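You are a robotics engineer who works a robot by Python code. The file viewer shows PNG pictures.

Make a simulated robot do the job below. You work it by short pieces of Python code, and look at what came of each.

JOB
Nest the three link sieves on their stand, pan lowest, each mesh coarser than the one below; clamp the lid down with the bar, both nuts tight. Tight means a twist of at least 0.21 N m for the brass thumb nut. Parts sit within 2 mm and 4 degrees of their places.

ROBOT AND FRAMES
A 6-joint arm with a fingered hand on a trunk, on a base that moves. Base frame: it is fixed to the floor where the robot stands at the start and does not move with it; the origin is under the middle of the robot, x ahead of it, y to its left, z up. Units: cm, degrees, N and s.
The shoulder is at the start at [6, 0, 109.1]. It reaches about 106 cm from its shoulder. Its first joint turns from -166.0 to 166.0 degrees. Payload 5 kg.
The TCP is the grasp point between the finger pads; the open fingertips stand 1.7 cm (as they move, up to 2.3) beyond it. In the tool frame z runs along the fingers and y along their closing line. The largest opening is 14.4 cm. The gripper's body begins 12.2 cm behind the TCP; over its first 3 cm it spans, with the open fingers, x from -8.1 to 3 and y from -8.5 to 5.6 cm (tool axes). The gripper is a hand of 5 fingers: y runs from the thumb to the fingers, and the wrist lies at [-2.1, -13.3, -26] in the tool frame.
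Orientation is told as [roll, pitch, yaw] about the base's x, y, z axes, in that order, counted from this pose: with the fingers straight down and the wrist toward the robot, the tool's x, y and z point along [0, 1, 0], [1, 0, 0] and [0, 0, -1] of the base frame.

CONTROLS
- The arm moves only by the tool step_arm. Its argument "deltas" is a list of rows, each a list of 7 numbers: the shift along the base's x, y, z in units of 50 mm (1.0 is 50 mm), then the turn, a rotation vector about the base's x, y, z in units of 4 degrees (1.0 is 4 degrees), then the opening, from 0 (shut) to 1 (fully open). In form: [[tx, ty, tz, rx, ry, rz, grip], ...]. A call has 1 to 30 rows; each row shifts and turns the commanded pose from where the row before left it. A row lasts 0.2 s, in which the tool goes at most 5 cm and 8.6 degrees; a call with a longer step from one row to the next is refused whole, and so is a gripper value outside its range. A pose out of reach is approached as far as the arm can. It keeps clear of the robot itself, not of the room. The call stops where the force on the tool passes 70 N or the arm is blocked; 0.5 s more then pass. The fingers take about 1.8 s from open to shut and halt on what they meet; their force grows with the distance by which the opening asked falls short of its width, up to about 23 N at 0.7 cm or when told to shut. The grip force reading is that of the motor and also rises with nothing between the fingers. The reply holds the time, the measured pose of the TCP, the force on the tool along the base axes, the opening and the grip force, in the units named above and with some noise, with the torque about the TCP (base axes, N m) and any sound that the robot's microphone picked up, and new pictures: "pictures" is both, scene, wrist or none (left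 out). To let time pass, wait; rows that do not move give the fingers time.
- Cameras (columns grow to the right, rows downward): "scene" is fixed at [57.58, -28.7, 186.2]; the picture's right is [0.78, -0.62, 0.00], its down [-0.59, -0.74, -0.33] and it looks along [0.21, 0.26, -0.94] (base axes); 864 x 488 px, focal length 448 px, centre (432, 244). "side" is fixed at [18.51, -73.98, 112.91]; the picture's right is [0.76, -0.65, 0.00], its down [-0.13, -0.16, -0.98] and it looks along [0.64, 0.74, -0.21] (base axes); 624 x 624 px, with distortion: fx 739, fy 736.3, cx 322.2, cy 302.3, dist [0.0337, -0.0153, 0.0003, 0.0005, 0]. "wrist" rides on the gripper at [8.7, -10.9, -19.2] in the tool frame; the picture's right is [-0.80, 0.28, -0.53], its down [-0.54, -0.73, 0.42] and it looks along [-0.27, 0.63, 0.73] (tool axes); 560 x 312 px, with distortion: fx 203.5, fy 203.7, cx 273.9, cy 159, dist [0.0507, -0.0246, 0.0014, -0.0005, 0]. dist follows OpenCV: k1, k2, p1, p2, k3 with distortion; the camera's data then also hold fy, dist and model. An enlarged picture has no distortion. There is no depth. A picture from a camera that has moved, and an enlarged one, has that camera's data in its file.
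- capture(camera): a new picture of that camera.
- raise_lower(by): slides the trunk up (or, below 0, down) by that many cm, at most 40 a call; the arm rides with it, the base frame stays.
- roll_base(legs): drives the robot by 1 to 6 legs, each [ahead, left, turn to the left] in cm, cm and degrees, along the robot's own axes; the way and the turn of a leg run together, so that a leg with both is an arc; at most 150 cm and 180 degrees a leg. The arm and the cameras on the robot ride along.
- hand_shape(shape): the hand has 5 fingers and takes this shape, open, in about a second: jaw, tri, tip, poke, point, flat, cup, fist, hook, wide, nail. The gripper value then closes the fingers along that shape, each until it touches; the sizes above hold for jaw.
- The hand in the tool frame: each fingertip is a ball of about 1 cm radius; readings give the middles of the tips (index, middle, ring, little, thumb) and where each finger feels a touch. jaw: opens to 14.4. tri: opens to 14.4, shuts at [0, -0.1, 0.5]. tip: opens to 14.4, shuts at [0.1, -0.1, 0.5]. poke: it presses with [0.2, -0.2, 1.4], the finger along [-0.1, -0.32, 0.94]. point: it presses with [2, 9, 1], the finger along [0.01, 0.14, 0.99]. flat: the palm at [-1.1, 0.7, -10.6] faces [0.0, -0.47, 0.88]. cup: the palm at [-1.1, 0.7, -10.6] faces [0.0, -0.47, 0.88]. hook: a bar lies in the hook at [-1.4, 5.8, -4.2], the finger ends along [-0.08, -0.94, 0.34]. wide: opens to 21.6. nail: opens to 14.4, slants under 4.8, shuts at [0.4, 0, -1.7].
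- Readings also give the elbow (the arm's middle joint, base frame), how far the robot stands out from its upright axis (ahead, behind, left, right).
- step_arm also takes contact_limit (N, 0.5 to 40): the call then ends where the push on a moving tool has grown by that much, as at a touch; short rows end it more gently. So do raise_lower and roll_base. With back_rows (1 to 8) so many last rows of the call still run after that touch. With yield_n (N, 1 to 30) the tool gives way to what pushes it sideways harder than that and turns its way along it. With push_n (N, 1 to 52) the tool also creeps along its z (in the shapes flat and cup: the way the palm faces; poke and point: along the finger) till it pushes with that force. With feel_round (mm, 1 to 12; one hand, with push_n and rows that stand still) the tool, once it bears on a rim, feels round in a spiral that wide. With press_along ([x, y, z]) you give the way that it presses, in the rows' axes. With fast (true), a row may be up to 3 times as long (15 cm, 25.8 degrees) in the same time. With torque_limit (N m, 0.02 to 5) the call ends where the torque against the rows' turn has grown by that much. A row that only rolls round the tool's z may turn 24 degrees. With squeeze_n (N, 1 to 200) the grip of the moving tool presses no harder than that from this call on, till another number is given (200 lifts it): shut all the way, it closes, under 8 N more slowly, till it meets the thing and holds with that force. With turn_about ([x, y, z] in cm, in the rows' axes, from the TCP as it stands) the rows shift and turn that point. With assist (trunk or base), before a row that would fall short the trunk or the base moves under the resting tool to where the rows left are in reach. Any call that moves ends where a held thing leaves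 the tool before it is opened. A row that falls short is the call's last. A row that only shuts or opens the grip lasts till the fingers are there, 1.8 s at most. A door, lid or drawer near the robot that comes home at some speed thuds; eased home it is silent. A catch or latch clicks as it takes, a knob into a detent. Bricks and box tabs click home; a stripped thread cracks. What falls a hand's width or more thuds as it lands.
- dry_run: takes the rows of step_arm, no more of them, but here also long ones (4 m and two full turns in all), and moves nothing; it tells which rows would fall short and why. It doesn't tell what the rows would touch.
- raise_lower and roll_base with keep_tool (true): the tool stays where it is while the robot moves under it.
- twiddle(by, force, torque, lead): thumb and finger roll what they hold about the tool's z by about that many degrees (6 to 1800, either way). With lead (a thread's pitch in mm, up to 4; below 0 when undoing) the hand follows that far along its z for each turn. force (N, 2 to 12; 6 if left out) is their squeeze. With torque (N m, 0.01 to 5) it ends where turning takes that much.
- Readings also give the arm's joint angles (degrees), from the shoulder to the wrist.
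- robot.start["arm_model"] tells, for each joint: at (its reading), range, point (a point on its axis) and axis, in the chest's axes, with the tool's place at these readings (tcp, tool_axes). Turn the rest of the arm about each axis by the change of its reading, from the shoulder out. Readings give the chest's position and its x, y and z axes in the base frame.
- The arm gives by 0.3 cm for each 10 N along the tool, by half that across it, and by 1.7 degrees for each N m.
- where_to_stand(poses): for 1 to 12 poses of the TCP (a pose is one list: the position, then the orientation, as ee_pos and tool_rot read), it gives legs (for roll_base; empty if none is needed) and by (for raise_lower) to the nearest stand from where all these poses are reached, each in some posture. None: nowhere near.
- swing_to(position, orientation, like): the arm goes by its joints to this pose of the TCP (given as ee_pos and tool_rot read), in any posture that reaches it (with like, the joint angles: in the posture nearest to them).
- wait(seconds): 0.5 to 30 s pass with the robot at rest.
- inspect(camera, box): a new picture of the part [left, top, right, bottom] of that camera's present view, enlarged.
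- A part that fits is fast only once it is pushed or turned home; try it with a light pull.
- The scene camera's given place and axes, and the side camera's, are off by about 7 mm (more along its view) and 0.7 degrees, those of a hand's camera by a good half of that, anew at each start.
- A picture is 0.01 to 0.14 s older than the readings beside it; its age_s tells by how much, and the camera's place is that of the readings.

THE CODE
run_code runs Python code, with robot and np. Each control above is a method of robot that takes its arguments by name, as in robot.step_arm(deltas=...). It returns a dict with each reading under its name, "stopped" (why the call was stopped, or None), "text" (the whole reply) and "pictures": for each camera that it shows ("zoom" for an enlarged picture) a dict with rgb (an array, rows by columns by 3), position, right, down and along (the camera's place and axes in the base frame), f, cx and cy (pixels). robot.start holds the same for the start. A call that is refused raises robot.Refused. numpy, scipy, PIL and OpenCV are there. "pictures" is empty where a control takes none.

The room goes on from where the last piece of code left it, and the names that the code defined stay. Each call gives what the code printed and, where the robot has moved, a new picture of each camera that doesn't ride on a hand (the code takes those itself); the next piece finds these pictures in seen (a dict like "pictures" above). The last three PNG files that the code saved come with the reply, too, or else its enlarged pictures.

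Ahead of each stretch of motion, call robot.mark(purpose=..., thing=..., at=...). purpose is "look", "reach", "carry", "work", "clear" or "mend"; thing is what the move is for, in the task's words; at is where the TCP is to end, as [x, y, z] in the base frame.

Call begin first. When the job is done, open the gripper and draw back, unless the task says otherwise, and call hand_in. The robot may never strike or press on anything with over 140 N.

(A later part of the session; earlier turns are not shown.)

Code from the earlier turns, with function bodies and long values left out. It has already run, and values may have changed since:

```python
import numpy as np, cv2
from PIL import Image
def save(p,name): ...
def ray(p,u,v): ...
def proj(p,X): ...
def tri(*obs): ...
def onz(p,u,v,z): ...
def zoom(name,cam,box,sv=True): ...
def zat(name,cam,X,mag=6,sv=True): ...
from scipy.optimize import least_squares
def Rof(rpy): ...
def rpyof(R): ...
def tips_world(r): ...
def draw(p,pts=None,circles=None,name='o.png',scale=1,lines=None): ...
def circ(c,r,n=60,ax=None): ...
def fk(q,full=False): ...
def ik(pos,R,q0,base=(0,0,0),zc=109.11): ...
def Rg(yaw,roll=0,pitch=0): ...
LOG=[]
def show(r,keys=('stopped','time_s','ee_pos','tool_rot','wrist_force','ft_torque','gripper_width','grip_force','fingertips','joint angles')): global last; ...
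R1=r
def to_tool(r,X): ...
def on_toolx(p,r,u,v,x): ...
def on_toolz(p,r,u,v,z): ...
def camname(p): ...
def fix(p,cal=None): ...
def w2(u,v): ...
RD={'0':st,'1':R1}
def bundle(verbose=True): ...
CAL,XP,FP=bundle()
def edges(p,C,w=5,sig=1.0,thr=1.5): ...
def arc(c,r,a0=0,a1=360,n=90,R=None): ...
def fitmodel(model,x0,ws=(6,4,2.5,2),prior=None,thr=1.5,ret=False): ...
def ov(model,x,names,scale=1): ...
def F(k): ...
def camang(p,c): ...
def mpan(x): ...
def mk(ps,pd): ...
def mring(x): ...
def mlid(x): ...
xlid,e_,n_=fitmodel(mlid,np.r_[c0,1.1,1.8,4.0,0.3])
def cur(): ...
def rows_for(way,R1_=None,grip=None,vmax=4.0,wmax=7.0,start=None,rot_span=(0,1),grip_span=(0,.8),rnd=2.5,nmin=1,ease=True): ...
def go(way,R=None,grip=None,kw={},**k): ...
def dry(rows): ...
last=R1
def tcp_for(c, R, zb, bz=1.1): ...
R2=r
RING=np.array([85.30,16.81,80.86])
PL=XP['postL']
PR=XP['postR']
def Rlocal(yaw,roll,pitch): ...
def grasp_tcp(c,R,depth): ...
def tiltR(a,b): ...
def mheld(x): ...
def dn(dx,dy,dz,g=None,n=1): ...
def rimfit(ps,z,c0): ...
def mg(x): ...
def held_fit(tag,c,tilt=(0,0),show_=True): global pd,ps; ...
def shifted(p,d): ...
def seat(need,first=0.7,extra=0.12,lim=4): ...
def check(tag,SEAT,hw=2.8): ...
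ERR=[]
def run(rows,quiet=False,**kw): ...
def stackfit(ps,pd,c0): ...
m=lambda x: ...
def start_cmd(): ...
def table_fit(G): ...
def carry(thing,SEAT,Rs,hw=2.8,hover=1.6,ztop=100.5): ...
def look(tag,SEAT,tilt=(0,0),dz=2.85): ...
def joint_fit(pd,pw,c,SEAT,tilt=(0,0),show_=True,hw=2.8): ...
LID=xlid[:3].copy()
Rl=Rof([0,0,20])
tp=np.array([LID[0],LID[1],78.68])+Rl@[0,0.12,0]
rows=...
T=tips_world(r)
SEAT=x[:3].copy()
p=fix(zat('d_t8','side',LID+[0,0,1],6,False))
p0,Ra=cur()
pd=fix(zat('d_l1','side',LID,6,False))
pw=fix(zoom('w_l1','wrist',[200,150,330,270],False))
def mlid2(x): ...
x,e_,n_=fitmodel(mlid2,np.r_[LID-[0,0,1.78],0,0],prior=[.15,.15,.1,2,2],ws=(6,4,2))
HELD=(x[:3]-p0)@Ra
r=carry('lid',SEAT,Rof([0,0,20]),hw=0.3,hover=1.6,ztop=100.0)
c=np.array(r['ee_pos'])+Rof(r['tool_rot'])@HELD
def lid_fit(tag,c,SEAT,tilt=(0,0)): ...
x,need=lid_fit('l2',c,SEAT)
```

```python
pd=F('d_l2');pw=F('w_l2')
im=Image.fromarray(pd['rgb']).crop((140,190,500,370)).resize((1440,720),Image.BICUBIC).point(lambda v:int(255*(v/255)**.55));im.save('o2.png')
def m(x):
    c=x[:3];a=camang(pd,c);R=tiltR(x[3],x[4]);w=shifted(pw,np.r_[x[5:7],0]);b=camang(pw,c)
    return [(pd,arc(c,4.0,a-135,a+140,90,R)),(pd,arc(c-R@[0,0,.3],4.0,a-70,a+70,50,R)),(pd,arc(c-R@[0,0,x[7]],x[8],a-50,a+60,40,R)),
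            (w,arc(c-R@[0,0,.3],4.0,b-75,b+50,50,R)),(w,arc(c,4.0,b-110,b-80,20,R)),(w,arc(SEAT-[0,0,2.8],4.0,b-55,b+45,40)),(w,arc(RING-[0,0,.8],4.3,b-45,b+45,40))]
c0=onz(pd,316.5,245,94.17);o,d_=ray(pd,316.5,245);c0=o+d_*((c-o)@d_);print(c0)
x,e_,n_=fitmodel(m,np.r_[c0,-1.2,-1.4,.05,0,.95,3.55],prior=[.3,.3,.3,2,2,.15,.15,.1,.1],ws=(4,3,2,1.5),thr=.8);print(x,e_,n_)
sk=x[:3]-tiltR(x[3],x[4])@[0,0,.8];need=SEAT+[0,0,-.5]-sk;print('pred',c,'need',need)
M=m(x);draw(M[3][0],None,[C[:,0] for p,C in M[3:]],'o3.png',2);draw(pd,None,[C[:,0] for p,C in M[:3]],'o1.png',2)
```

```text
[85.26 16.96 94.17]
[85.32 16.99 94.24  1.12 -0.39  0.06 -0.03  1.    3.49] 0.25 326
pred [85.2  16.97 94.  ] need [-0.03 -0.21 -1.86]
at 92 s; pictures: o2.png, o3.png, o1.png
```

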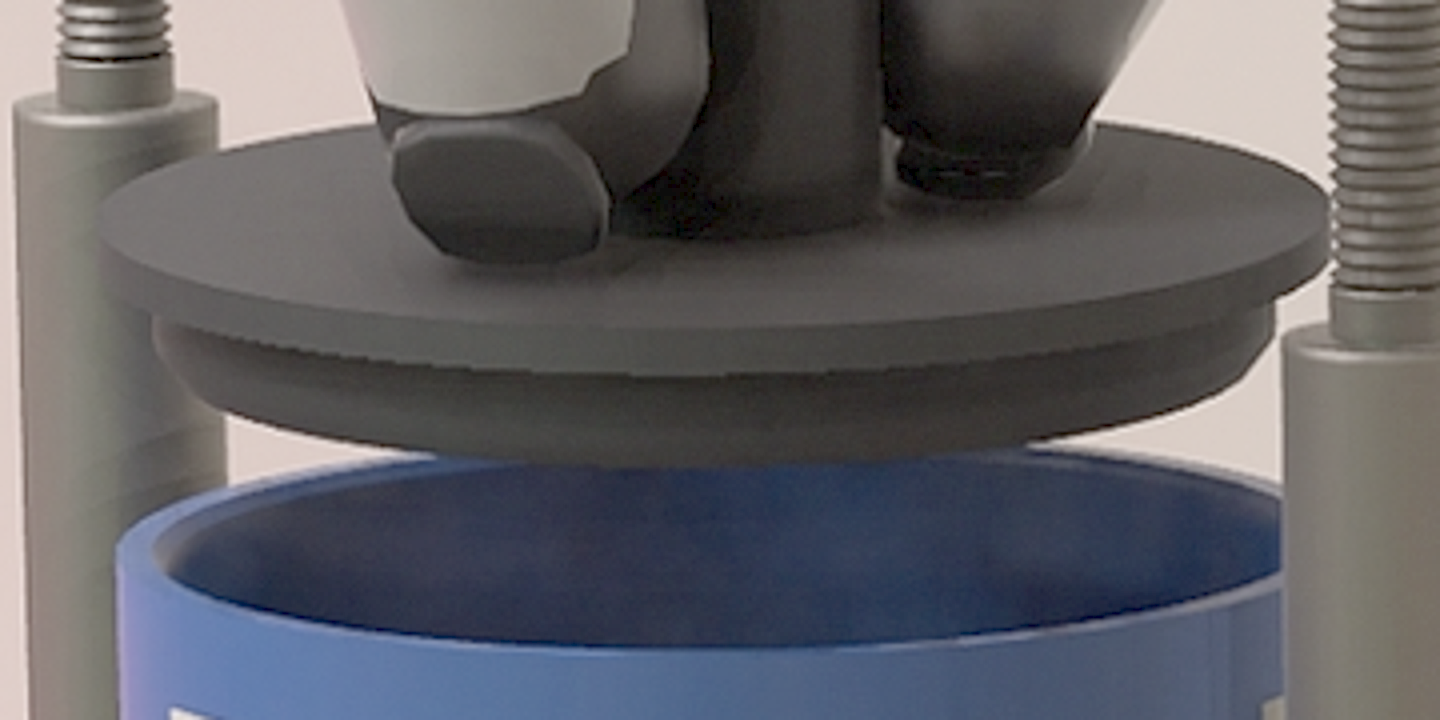

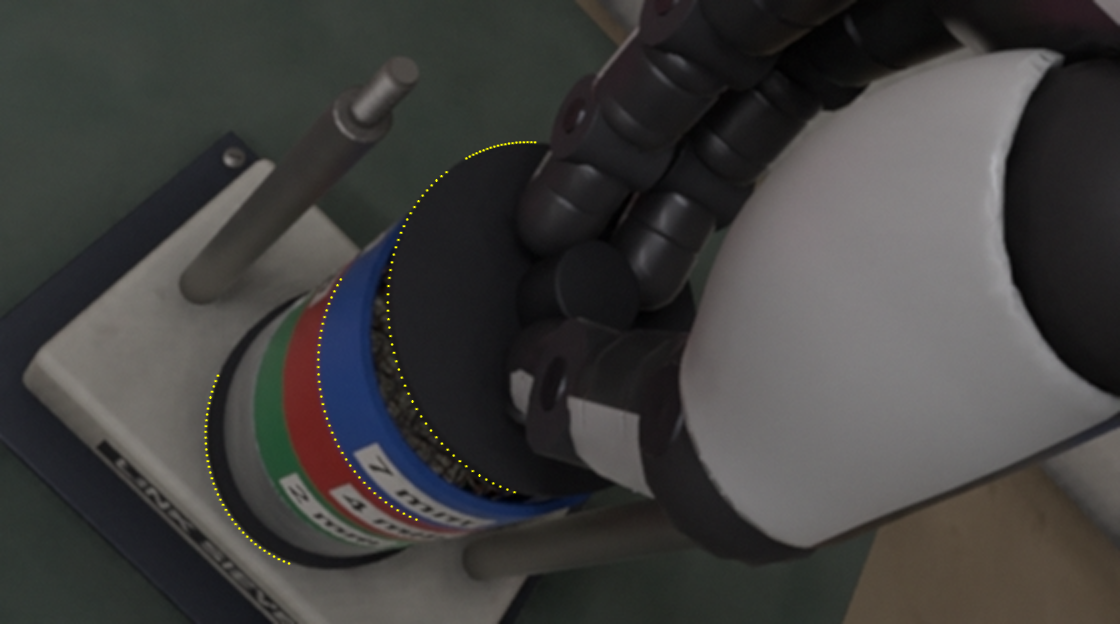

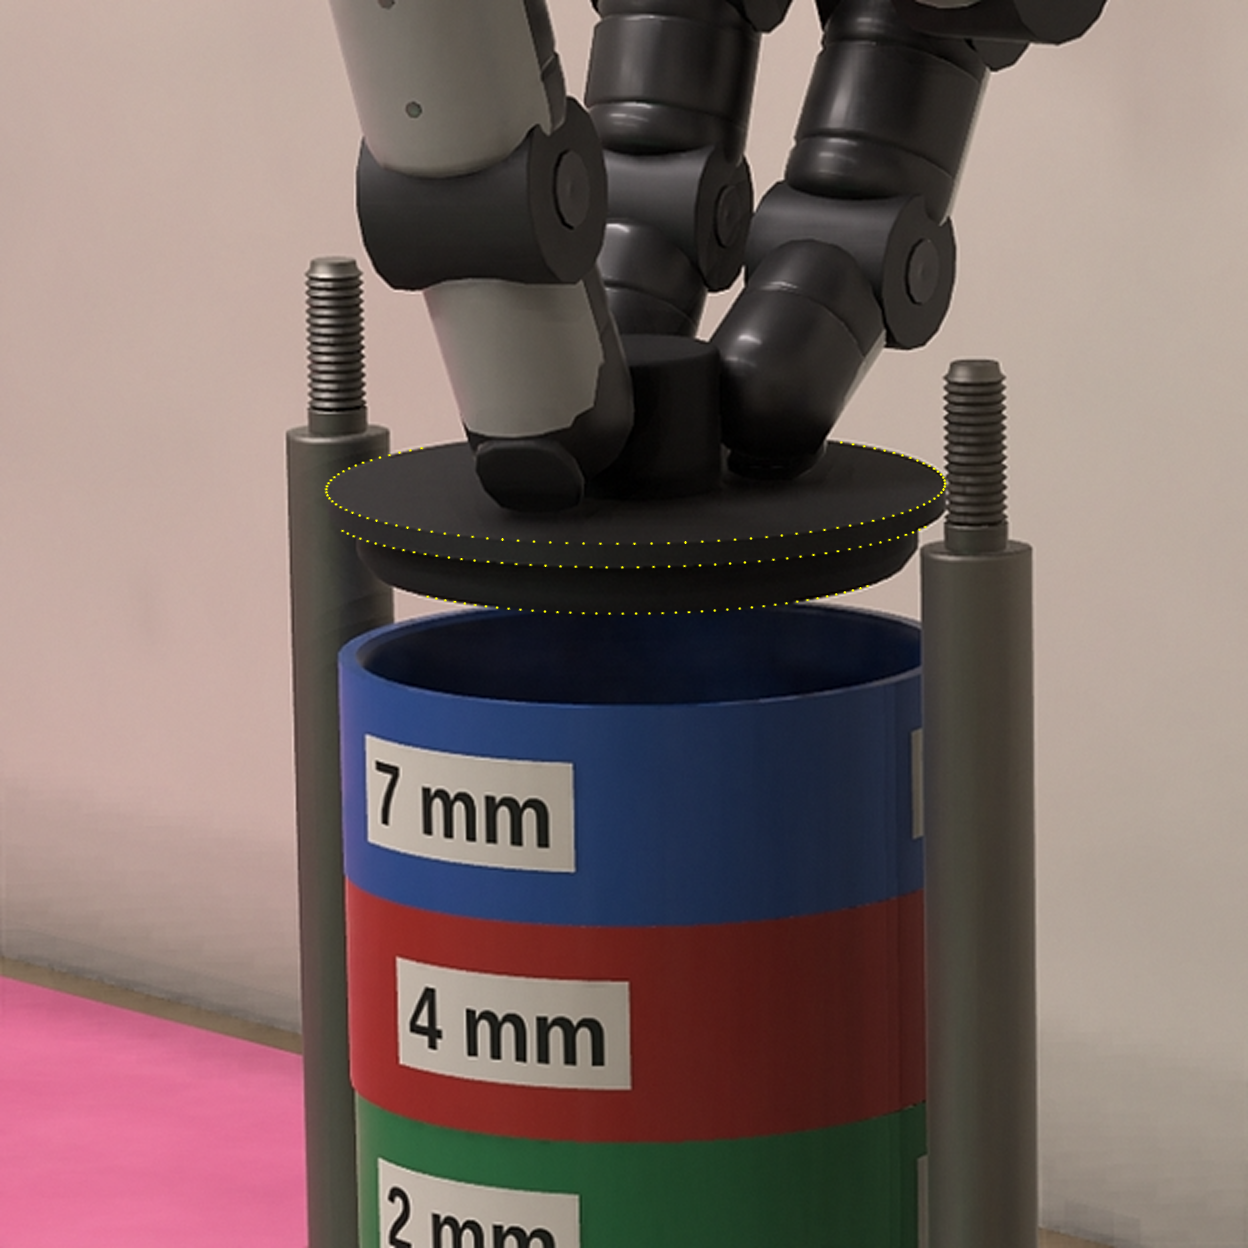

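```python
rows=[[-.07/5/2,-.10/5/2,-.42/5,-.4/4,.15/4,0,0]]*2+dn(0,0,-1.25,n=5)
r=run(rows,contact_limit=6)
pd=fix(zat('d_l3','side',SEAT,6,False))
im=Image.fromarray(pd['rgb']).crop((120,180,540,420)).resize((1260,720),Image.BICUBIC).point(lambda v:int(255*(v/255)**.6));im.save('o2.png')
```

```text
{'stopped': "stopped in row 7: the force on the tool changed by as much as was asked; the commanded pose now lies on the row's line, as far along as the tool got", 'time_s': 94.2, 'ee_pos': [85.3, 16.68, 93.92], 'tool_rot': [-0.3, 0.2, 19.9], 'wrist_force': [-0.2, 0.7, 1.0], 'ft_torque': [-0.03, 0.03, -0.01], 'gripper_width': 1.27, 'grip_force': 13.9}
  >> ['touch: [[0.64, 0.91, 0.39], [-0.68, 0.85, 0.51], -, -, [-0.03, -1.35, 0.55]]', "joints allow a turn about the tool's z of: [120.0, -100.0]", "stopped in row 7: the force on the tool changed by as much as was asked; the commanded pose now lies on the row's line, as far along as the tool got"]
at 94 s; pictures: scene, side, o2.png
```

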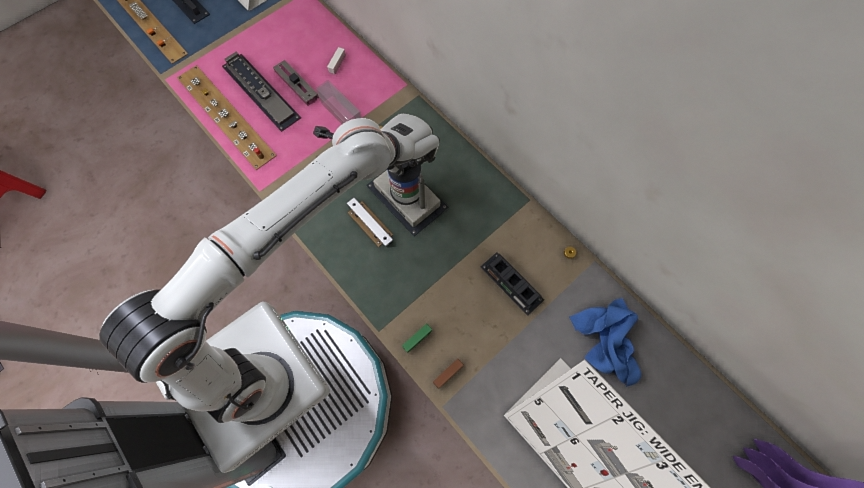

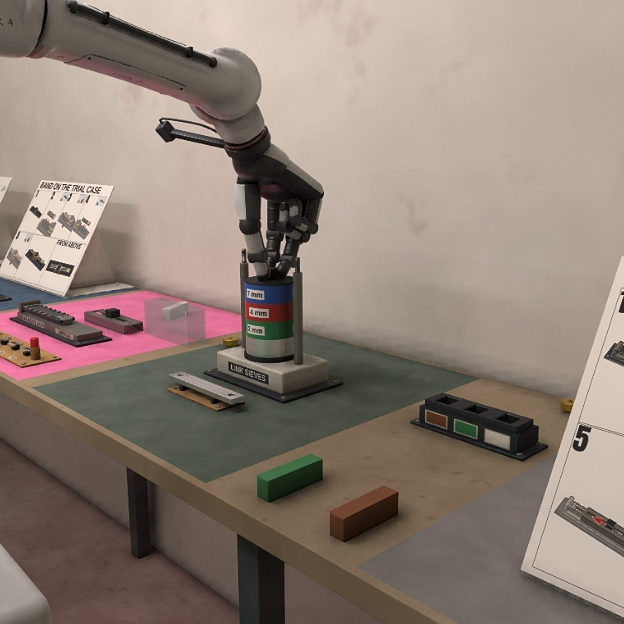

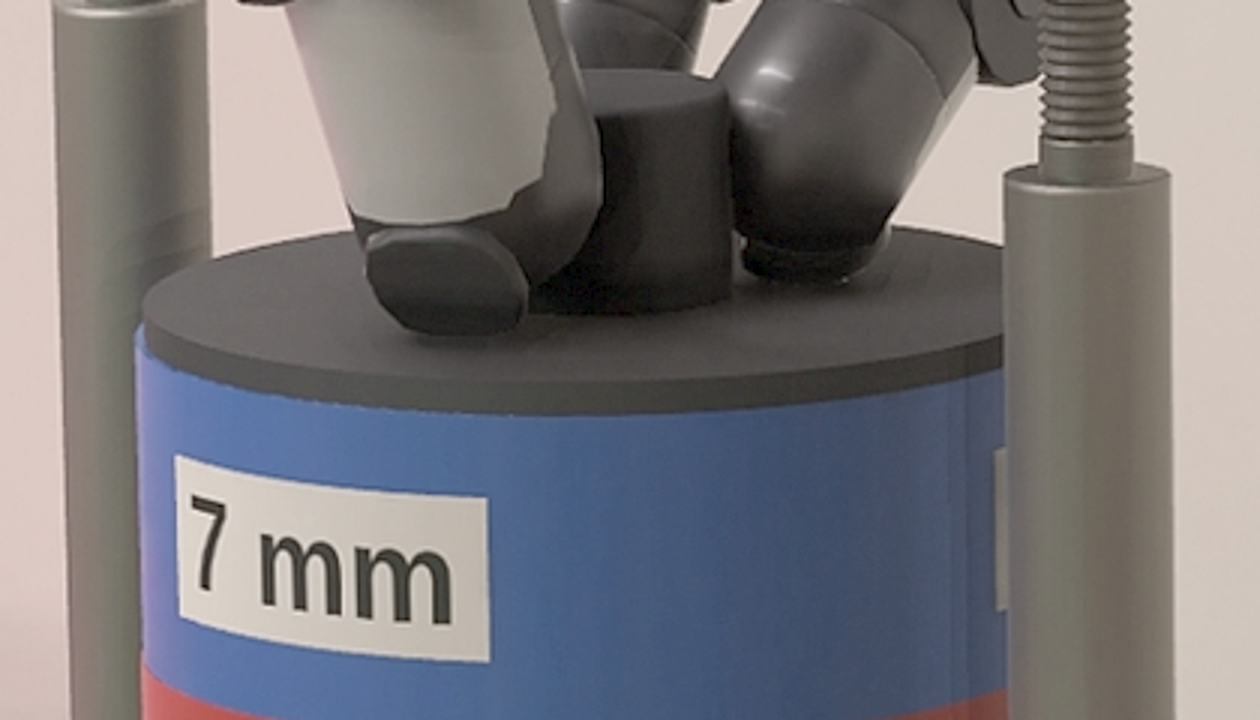

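```python
print('mid PIP at 9.9',on_toolz(F('s_t2'),R2,515,82,-5),'index',on_toolz(F('s_t2'),R2,436,68,-5))
ps,pd=F('s_bar'),F('d_bar')
def mh(x): return [(ps,arc(np.r_[x[0:2],x[4]],x[5],n=40)),(pd,arc(np.r_[x[0:2],x[4]],x[5],n=40)),(ps,arc(np.r_[x[2:4],x[4]],x[5],n=40)),(pd,arc(np.r_[x[2:4],x[4]],x[5],n=40))]
x,e_,n_=fitmodel(mh,np.r_[XP['barL'][:2],XP['barR'][:2],78.05,.47],ws=(3,2,1.5));print(x,e_,np.linalg.norm(x[:2]-x[2:4]))
BL=np.r_[x[:2],x[4]];BR=np.r_[x[2:4],x[4]];BC=(BL+BR)/2;byaw=np.degrees(np.arctan2(-(BL-BR)[0],(BL-BR)[1]));print(BC,byaw)
print('plate corners',tri((ps,299,191),(pd,97,339)),tri((ps,485,394),(pd,398,469)),tri((ps,569,325),(pd,564,418)))
print('bar bottom corner',[onz(pd,480,435,z) for z in (77.25,77.3)],XP['bc4'])
print('posts',PL,PR,np.linalg.norm(PL-PR),np.degrees(np.arctan2(-(PL-PR)[0],(PL-PR)[1])))
p=F('d_posts')
for u,v0,v1,P_ in [(161.5,203,288,PL),(482,254,347,PR)]:
    o,d_=ray(p,u,v1);print('shoulder',o+d_*np.linalg.norm((P_-o)[:2])/np.linalg.norm(d_[:2]))
print('stud dia',(497-467)/p['f']*((PR-p['position'])@p['along']))
```

```text
mid PIP at 9.9 [-1.3   9.49 -5.  ] index [ 1.58  7.66 -5.  ]
[72.4  23.03 73.17 10.19 78.04  0.48] 0.24 12.854505758258385
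[72.79 16.61 78.04] 3.4253622939269794
plate corners (array([69.92, 22.84, 76.44]), [0.0, 0.0]) (array([70.77,  9.96, 76.35]), [0.03, 0.03]) (array([75.59, 10.22, 76.4 ]), [0.04, 0.04])
bar bottom corner [array([72.14,  8.56, 77.25]), array([72.06,  8.44, 77.3 ])] [72.06  8.41 78.04]
posts [84.9  23.17 96.52] [85.67 10.37 96.52] 12.825418479008507 3.4336107509325435
shoulder [84.88 23.18 94.22]
shoulder [85.67 10.36 94.19]
stud dia 0.7421137046518774
at 94 s; pictures: none, as the robot has not moved
```

```python
pip=on_toolx(F('d_t1'),R1,460,22,-2.3);dip=on_toolx(F('d_t1'),R1,457,258,-2.3);print('14.4',pip,dip,np.linalg.norm(pip-dip))
print('9.9 dip',on_toolx(F('d_t2'),R2,523,140,-2.3))
r8=[q for q in LOG if abs(q['time_s']-84.6)<.06][0];rl=[q for q in LOG if abs(q['time_s']-91.9)<.06][0]
d8=on_toolx(F('d_t8'),r8,484,150,-2.3);dl=on_toolx(F('d_l2'),rl,461,133,-2.3);print('4.3 dip',d8,'closed',dl)
mcp=np.array([4.2,-11.3]);L1=np.linalg.norm(pip[1:]-mcp);L2=np.linalg.norm(pip-dip)
for d_ in (on_toolx(F('d_t2'),R2,523,140,-2.3),d8,dl):
    s=least_squares(lambda q:[np.linalg.norm(q-mcp)-L1,np.linalg.norm(q-d_[1:])-L2],[9,-6]);print(s.x,s.fun)
zat('d_l4','side',np.array(last['ee_pos'])+[2,0,6],5)
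```

```text
14.4 [-2.3   9.28 -5.77] [-2.3   9.3  -1.75] 4.022710059688419
9.9 dip [-2.3   7.46 -1.21]
4.3 dip [-2.3   5.52 -0.72] closed [-2.3   3.53 -0.91]
[ 8.45 -5.11] [0. 0.]
[ 7.15 -4.39] [0. 0.]
[ 6.07 -4.03] [0. 0.]
at 94 s; pictures: d_l4.png
```

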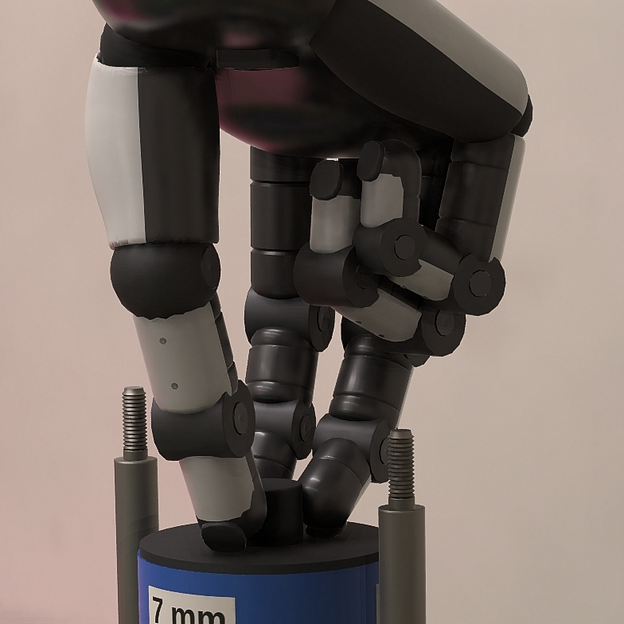

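```python
p0,Ra=cur()
robot.mark(purpose='clear',thing='lid',at=[85.3,16.7,98.5])
r=run([[0,0,0,0,0,0,.25]])
Rb=Rof([0,0,byaw]);tp=np.array([BC[0],BC[1],78.27])
up=np.array([p0[0],p0[1],98.0])
r=run(rows_for([up],None,.25,vmax=2.5,start=(p0,Ra)))
robot.mark(purpose='reach',thing='bar',at=tp.round(2).tolist())
p0,Ra=start_cmd();back=Rb@[0,-1,0]
rows=rows_for([[tp[0]-1.5,tp[1],98.6],tp+back*2+[0,0,9],tp+back*.3+[0,0,2.6]],Rb,.25,rnd=3,rot_span=(.05,.5),start=(p0,Ra),vmax=3.5);dry(rows)
print(p0+np.cumsum(np.array(rows)[:,:3]*5,0))
r=run(rows);print(r['fingertips'])
T=tips_world(r)
p=fix(zoom('w_t9','wrist',[180,130,350,280],False)); draw(p,list(T[[0,1,4]])+[BL,BR,BC],None,'o3.png',2)
p=fix(zat('d_t9','side',BC+[2,0,3],5,False)); draw(p,T,[circ(t,0.9,30,t-p['position']) for t in T[[0,1,4]]],'o1.png',1)
zat('s_t9','scene',RING+[-4,0,11],6)
```

```text
{'stopped': None, 'time_s': 95.9, 'ee_pos': [85.31, 16.68, 93.91], 'tool_rot': [-0.3, 0.1, 19.9], 'wrist_force': [0.4, 0.2, 0.3], 'ft_torque': [0.03, -0.03, -0.03], 'gripper_width': 3.83, 'grip_force': 11.3}
  >> ['mean force: [0.19, 0.37, 0.47]', "joints allow a turn about the tool's z of: [120.0, -100.0]"]
   err [ 0.01  0.   -0.01]
{'stopped': 'stopped in row 2: the held thing left the tool; the commanded pose is now the measured one', 'time_s': 96.7, 'ee_pos': [85.51, 16.67, 94.61], 'tool_rot': [-0.5, 0.0, 20.0], 'wrist_force': [-0.2, 0.2, 0.9], 'ft_torque': [0.01, -0.05, 0.02], 'gripper_width': 3.48, 'grip_force': 0.1}
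  >> ["joints allow a turn about the tool's z of: [120.0, -100.0]", 'stopped in row 2: the held thing left the tool; the commanded pose is now the measured one']
every row is in reach
fingertips at the last pose, as now bent (base frame): [[75.0, 18.1, 80.2], [75.2, 15.6, 80.2], [71.5, 13.0, 88.7], [71.4, 11.4, 89.6], [69.3, 16.4, 80.3]]
[[84.2  16.66 94.98]
 [81.59 16.65 95.71]
 [78.32 16.64 96.63]
 [75.05 16.63 97.54]
 [71.83 16.6  97.5 ]
 [71.1  16.56 94.27]
 [70.95 16.53 90.88]
 [71.   16.51 87.49]
 [71.62 16.54 84.15]
 [72.2  16.57 81.96]
 [72.49 16.59 80.87]]
{'stopped': None, 'time_s': 99.3, 'ee_pos': [72.31, 16.6, 80.89], 'tool_rot': [0.2, 0.2, 3.4], 'wrist_force': [0.6, 0.4, 0.3], 'ft_torque': [0.05, 0.01, 0.0], 'gripper_width': 3.48, 'grip_force': 0.2}
  >> ["joints allow a turn about the tool's z of: [200.0, 0.0]"]
   err [-0.18  0.01  0.02]
[[1.3, 2.85, 0.54], [-1.2, 2.8, 0.64], [-3.49, -1.04, -7.85], [-5.05, -1.21, -8.83], [0.05, -2.92, 0.51]]
at 99 s; pictures: scene, side, o3.png, o1.png, s_t9.png
```

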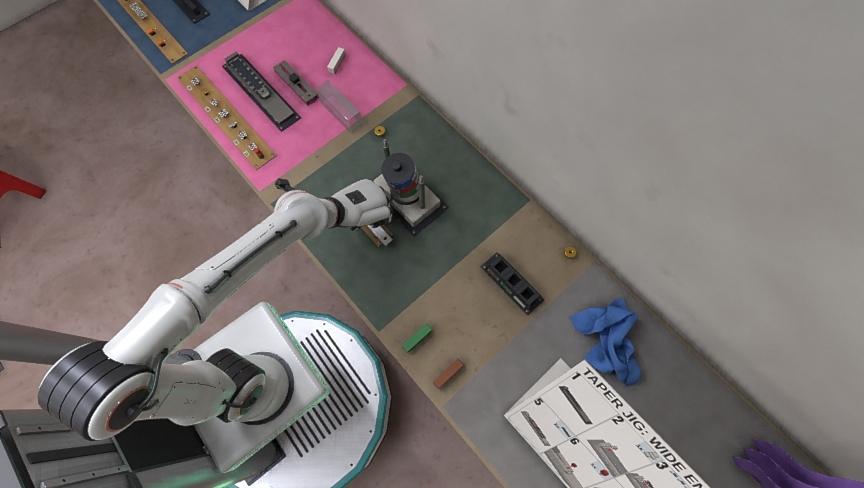

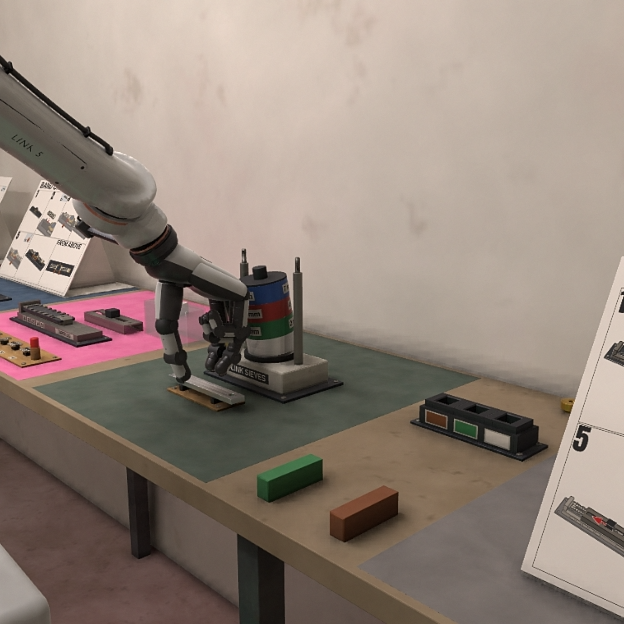

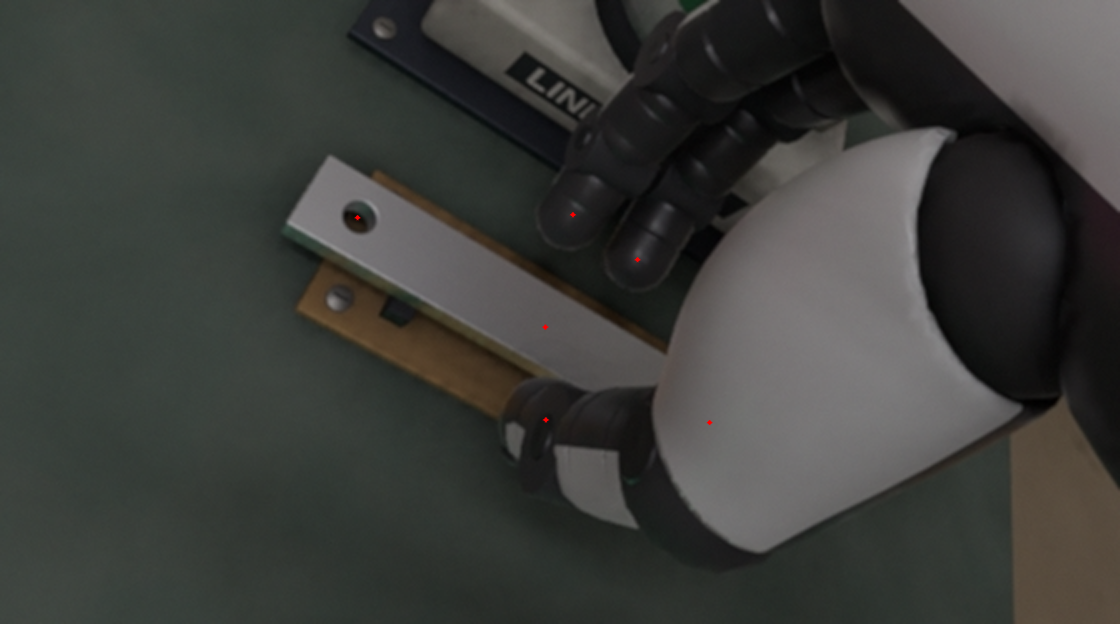

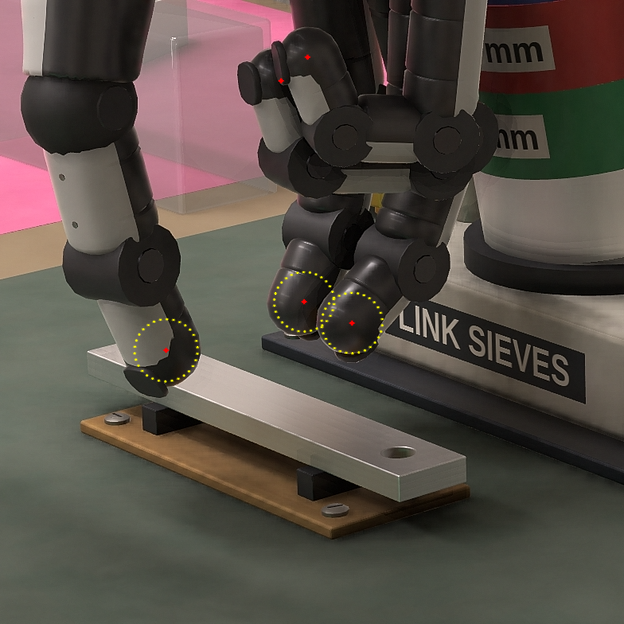

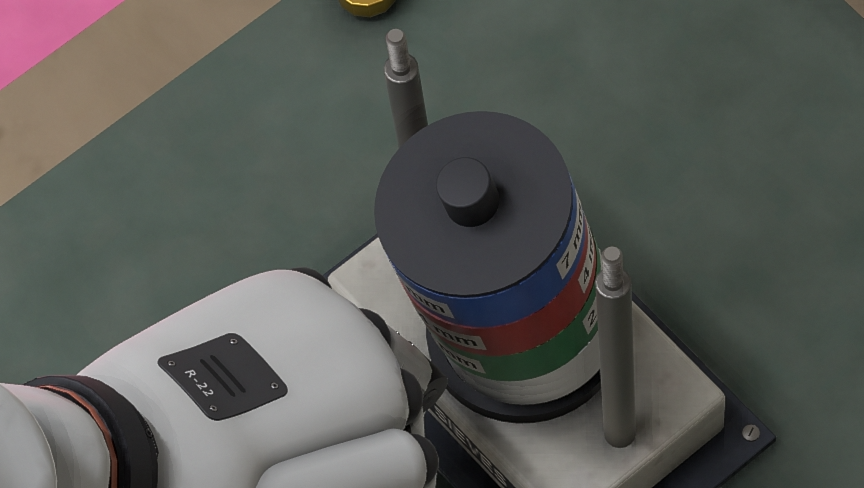

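```python
print(LOG[-1]['text'])
zat('d_m1','side',RING+[-1,0,8],4.6); zat('d_m2','side',RING+[1,0,2],6); zat('s_m1','scene',RING+[-1,0,5],6)
```

```text
time_s: 99.3
ee_pos: [72.31, 16.6, 80.89]
tool_rot: [0.2, 0.2, 3.4]
wrist_force: [0.6, 0.4, 0.3]
ft_torque: [0.05, 0.01, 0.0]
gripper_width: 3.48
grip_force: 0.2
shape: tri
fingertips: [[1.3, 2.85, 0.54], [-1.2, 2.8, 0.64], [-3.49, -1.04, -7.85], [-5.05, -1.21, -8.83], [0.05, -2.92, 0.51]]
joint angles: [-22.4, -9.9, 0.0, 130.9, -33.8, 30.3, 31.8]
elbow: [24.88, -0.64, 124.62]
joints allow a turn about the tool's z of: [200.0, 0.0]
trunk travel left (down, up): [-30.0, 29.0]
robot x, y, heading: [20.9, -0.27, -0.1]
stands out: [59.8, 31.9, 31.9, 31.9]
chest position: [20.87, 0.04, 89.11]
chest axes: [[1.0, 0.0045, -0.0005], [-0.0045, 1.0, -0.0007], [0.0005, 0.0007, 1.0]]
at 99 s; pictures: d_m1.png, d_m2.png, s_m1.png
```

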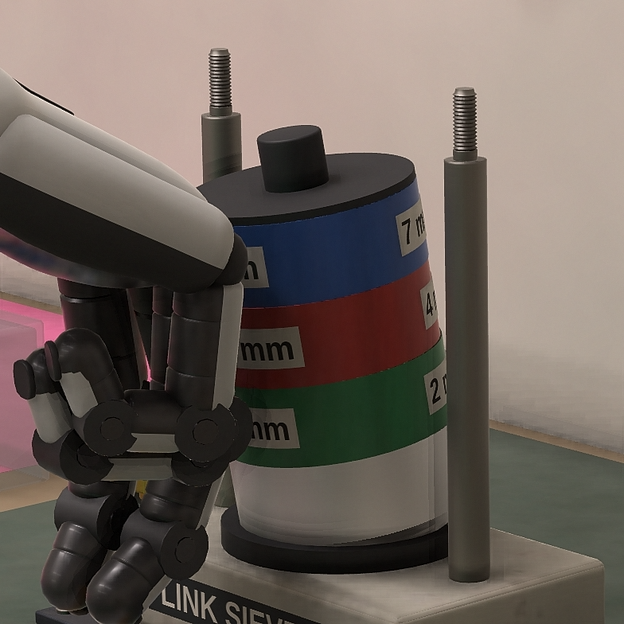

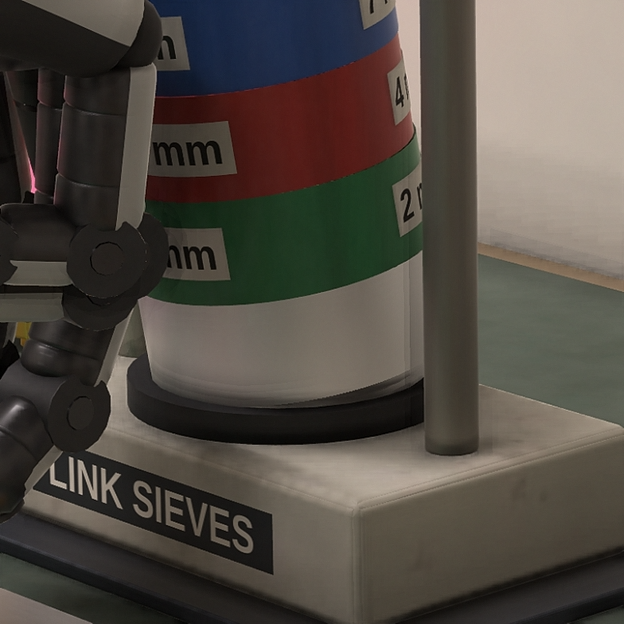

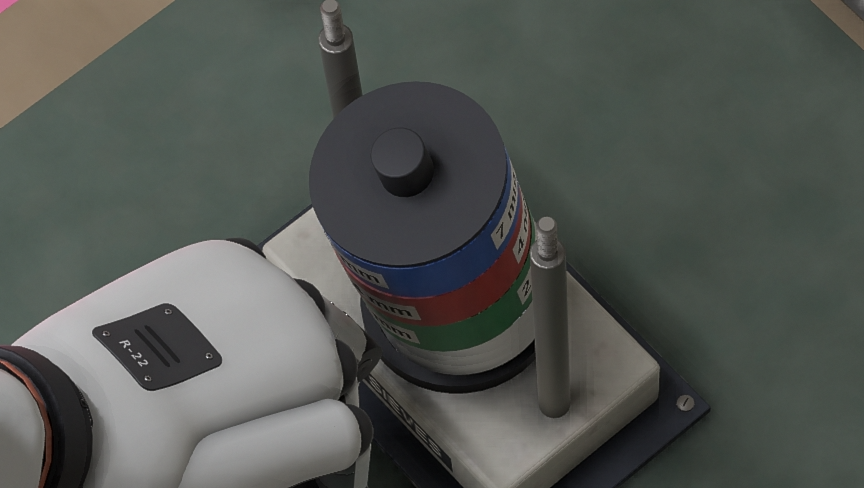

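```python
ps,pd,pd2=F('s_m1'),F('d_m1'),F('d_m2')
ct=tri((ps,408,174),(pd,306,183))[0];print(ct)
def mst(x):
    c=x[:3];R=tiltR(x[3],x[4]);a=camang(pd,c);b=camang(ps,c);ax=R[:,2]
    return [(ps,arc(c,4.0,0,360,100,R)),(pd,arc(c,4.0,a-40,a+170,70,R)),(pd,arc(c-ax*.3,4.0,a-35,a+75,40,R))]
xt,e_,n_=fitmodel(mst,np.r_[ct,-1,-7],ws=(6,4,2,2));print('lid',xt,e_)
ax=tiltR(xt[3],xt[4])[:,2];cb=xt[:3]-ax*11.5;print('pan shoulder centre by the lid',cb,cb-RING)
def mpn(x):
    c=x[:3];R=tiltR(x[3],x[4]);a=camang(pd,c);b=camang(ps,c);ax=R[:,2]
    return [(pd2,arc(c,4.0,a-70,a+60,50,R)),(pd2,arc(c+ax*2.8,4.0,a-65,a+60,50,R)),(ps,arc(c,4.0,b-40,b+60,40,R)),(ps,arc(c+ax*2.8,4.0,b-45,b+60,40,R))]
xb,e_,n_=fitmodel(mpn,np.r_[cb,xt[3:5]],ws=(6,4,2,2),prior=[.3,.3,.3,1,1]);print('pan',xb,e_,xb[:3]-RING)
sk=xb[:3]-tiltR(xb[3],xb[4])[:,2]*.6;print('skirt foot centre',sk-RING)
draw(ps,None,[C[:,0] for p,C in mst(xt)+mpn(xb) if p is ps],'o1.png');draw(pd2,None,[C[:,0] for p,C in mpn(xb) if p is pd2],'o2.png');draw(pd,None,[C[:,0] for p,C in mst(xt) if p is pd],'o3.png')
```

```text
[84.03 17.14 92.72]
lid [83.95 17.35 92.67 -2.31 -8.05] 0.24
pan shoulder centre by the lid [85.56 16.89 81.3 ] [0.26 0.08 0.44]
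pan [85.62 16.76 81.28 -2.48 -8.42] 0.28 [ 0.32 -0.05  0.42]
skirt foot centre [ 0.41 -0.07 -0.17]
at 99 s; pictures: o1.png, o2.png, o3.png
```

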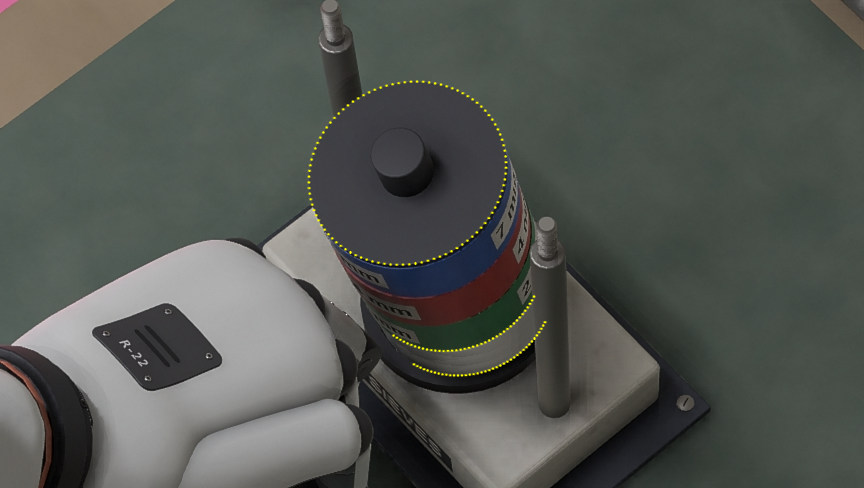

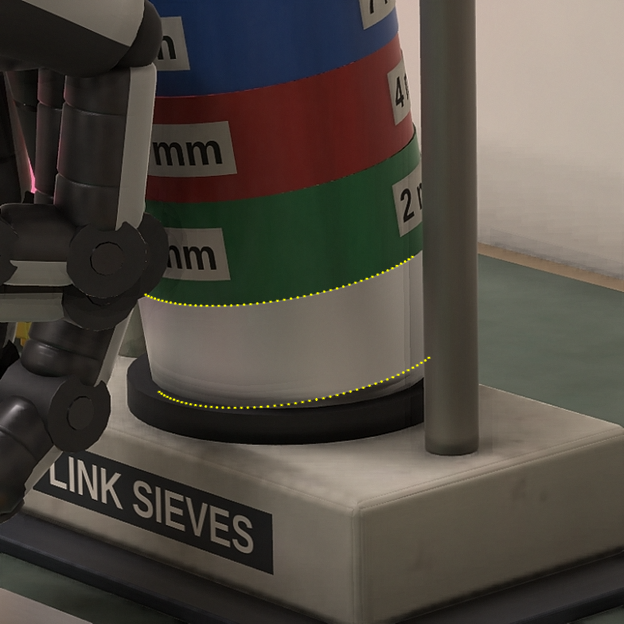

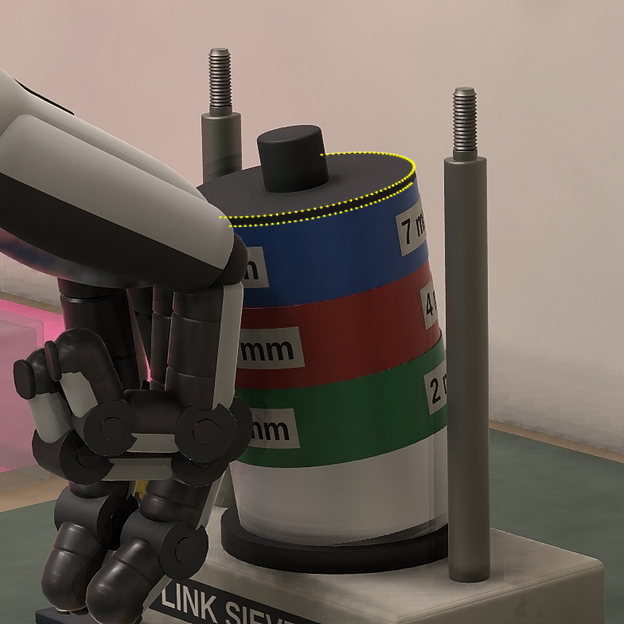

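```python
r9=LOG[-1]
print('thumb 9.9',on_toolx(F('d_t2'),R2,211,236,-1.0),on_toolx(F('d_t2'),R2,211,25,-0.5))
print('thumb 7.3',on_toolx(F('d_g1'),RD['3'],220,259,-1.0),on_toolx(F('d_g1'),RD['3'],222,8,-0.5))
print('index 9.9 dip',on_toolx(F('d_t2'),R2,420,122,0.3),'7.3 dip',on_toolx(F('d_g1'),RD['3'],419,170,0.3),'mid',on_toolx(F('d_g1'),RD['3'],544,207,-2.3))
print('little pip,dip',on_toolx(F('d_t9'),r9,446,141,-7.4),on_toolx(F('d_t9'),r9,341,138,-6.6))
print('little via 2 views',to_tool(RD['4'],tri((F('s_p1'),590,170),(F('d_p1b'),530,339))[0]))
def hand_caps(op):
    t=(op-7.2)/2.6   # 0 closed on a sieve, 1 open to 9.8
    L=lambda a,b:np.array(a)+(np.array(b)-np.array(a))*t
    ch={'index':[L([1.2,4.65,.55],[1.25,6,.6]),L([1.4,5.7,-2],[1.4,6.7,-2.2]),L([1.55,5.9,-5.7],[1.55,6.6,-6]),[1.6,3.2,-11.5]],
        'middle':[L([-1.2,4.65,.55],[-1.25,6,.55]),L([-1.3,6.5,-1],[-1.3,7.46,-1.2]),L([-1.3,7.8,-4.8],[-1.3,8.45,-5.1]),[-1.2,4.2,-11.3]],
        'ring':[[-3.5,-1,-7.9],[-3.7,.4,-5.4],[-3.9,4.4,-5],[-4,3.8,-11.3]],'little':[[-5.2,-1.1,-8.8],[-5.6,.1,-6.6],[-6.4,3.4,-6],[-6.9,2.8,-11.3]],
        'thumb':[L([0,-4.8,.45],[0,-6.1,.45]),L([.3,-5.5,-2.8],[.3,-6.5,-2.8]),L([.9,-5.6,-7],[.9,-6.2,-7]),[1.6,-5.2,-12.5]]}
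    out=[]
    for k,c in ch.items():
        rr=[1.1,1.35,1.35,1.9] if k=='thumb' else [1.0,1.15,1.15,1.2]
        for i in range(3):
            for s in np.linspace(0,1,7): out.append((k,np.array(c[i])*(1-s)+np.array(c[i+1])*s,rr[i]*(1-s)+rr[i+1]*s))
    for xx in np.linspace(-6.6,1.2,9):
        for yy in np.linspace(-8,3,12):
            zu=np.interp(yy,[-8,-5.4,-4.6,-3.4,-1.4,1.2,3.4],[-14.1,-13.6,-13.3,-12.6,-11.7,-10.9,-10.4])
            out.append(('palm',np.array([xx,yy,zu-1.65]),1.5))
    return out
def post_gap(pos,R,op):
    H=hand_caps(op);P_=np.array([h[1] for h in H])@R.T+pos;rr=np.array([h[2] for h in H]);res=[]
    for Pt in (PL,PR):
        rho=np.linalg.norm(P_[:,:2]-Pt[:2],axis=1)
        d=np.minimum(np.hypot(np.maximum(rho-.38,0),np.maximum(P_[:,2]-96.52,0)),np.hypot(np.maximum(rho-.68,0),np.maximum(P_[:,2]-94.2,0)))-rr
        res.append((H[d.argmin()][0],round(float(d.min()),2)))
    return res
print('as the pan was set',post_gap(np.array([85.25,16.85,82.97]),Rof([-5,6,38.2]),7.3),post_gap(np.array([85.25,16.85,82.97]),Rof([-5,6,38.2]),9.7))
AX=tiltR(-2.4,-8.25)[:,2];CB=np.array([85.6,16.8,81.29]);redrim=CB+AX*8.4;print(AX,redrim)
for fr in (0,.5,1):
    for yaw in (30,34,38,42):
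        R=tiltR(-2.4*fr,-8.25*fr)@Rof([0,0,yaw]);pos=redrim-AX*1.1-R@[0,-.03,.52]
        print(fr,yaw,post_gap(pos,R,9.6),post_gap(pos+AX*5,R,9.6))
```

```text
thumb 9.9 [-1.   -6.32 -2.5 ] [-0.5  -4.97 -7.22]
thumb 7.3 [-1.   -5.04 -2.43] [-0.5  -4.23 -7.15]
index 9.9 dip [ 0.3   6.76 -1.55] 7.3 dip [ 0.3   6.09 -1.56] mid [-2.3   6.74 -1.09]
little pip,dip [-7.4   1.77 -6.31] [-6.6  -1.25 -6.79]
little via 2 views [-7.28  1.12 -6.62]
as the pan was set [('index', 0.81), ('palm', 0.61)] [('index', 0.81), ('palm', 0.61)]
[-0.14  0.04  0.99] [84.4  17.15 89.6 ]
0 30 [('index', 2.5), ('little', 0.7)] [('index', 2.21), ('little', 3.39)]
0 34 [('index', 2.17), ('little', 1.0)] [('index', 1.82), ('little', 3.55)]
0 38 [('index', 1.81), ('little', 1.3)] [('index', 1.41), ('little', 3.75)]
0 42 [('index', 1.42), ('little', 1.62)] [('index', 1.01), ('ring', 3.93)]
0.5 30 [('index', 1.96), ('little', 0.69)] [('index', 2.2), ('little', 3.63)]
0.5 34 [('index', 1.6), ('little', 0.96)] [('index', 1.8), ('little', 3.78)]
0.5 38 [('index', 1.21), ('little', 1.25)] [('index', 1.39), ('ring', 3.94)]
0.5 42 [('index', 0.82), ('little', 1.56)] [('index', 0.98), ('ring', 4.11)]
1 30 [('index', 1.41), ('little', 0.77)] [('index', 2.14), ('ring', 3.88)]
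1 34 [('index', 1.02), ('little', 1.01)] [('index', 1.74), ('ring', 4.01)]
1 38 [('index', 0.63), ('little', 1.28)] [('index', 1.34), ('ring', 4.15)]
1 42 [('index', 0.24), ('little', 1.57)] [('index', 0.92), ('ring', 4.31)]
at 99 s; pictures: none, as the robot has not moved
```

```python
def ok(r):
    assert not r['stopped'],r['stopped']
    return r
Rm=Rof([-4.5,-9,37]);TS=tiltR(-2.4,-8.25)
print('stack in hand frame',rpyof(TS@Rof([0,0,37])))
gp=redrim-AX*1.15-Rm@[0,-.03,.52];print(gp,post_gap(gp,Rm,9.6),post_gap(gp+AX*4,Rm,9.6),post_gap(gp+AX*7,Rm,9.6))
tips=gp+np.array([[1.2,4.65,.55],[-1.2,4.65,.55],[0,-4.8,.45]])@Rm.T;print('depth below red rim',(redrim-tips)@AX)
robot.mark(purpose='mend',thing='leaning sieve stack: red and blue sieves with the lid',at=gp.round(2).tolist())
p0,Ra=start_cmd();hov=gp+AX*6.2
rows=rows_for([p0+[-2.8,0,3.5],[69.5,16.8,98.8],[hov[0]-1,hov[1],99.5],hov],Rm,.68,rnd=3.5,rot_span=(.3,.8),grip_span=(.2,.6),start=(p0,Ra),vmax=3.5);dry(rows)
print(p0+np.cumsum(np.array(rows)[:,:3]*5,0))
```

```text
stack in hand frame [-6.9  -5.13 37.31]
[84.49 17.1  88.98] [('index', 1.07), ('little', 0.48)] [('index', 1.5), ('little', 2.73)] [('index', 1.46), ('ring', 5.16)]
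depth below red rim [0.82 0.92 1.4 ]
every row is in reach
fingertips at the last pose, as now bent (base frame): [[85.1, 20.1, 94.8], [86.6, 18.1, 95.0], [83.5, 13.7, 102.8], [84.2, 12.3, 103.9], [81.3, 15.6, 94.1]]
[[71.47 16.6  81.94]
 [70.06 16.61 84.2 ]
 [69.52 16.64 87.5 ]
 [69.51 16.69 90.85]
 [69.5  16.74 94.21]
 [70.01 16.8  97.48]
 [72.86 16.94 98.97]
 [76.21 17.09 99.16]
 [79.56 17.23 99.32]
 [82.63 17.35 98.29]
 [83.36 17.36 96.2 ]
 [83.6  17.36 95.11]]
at 99 s; pictures: scene, side
```

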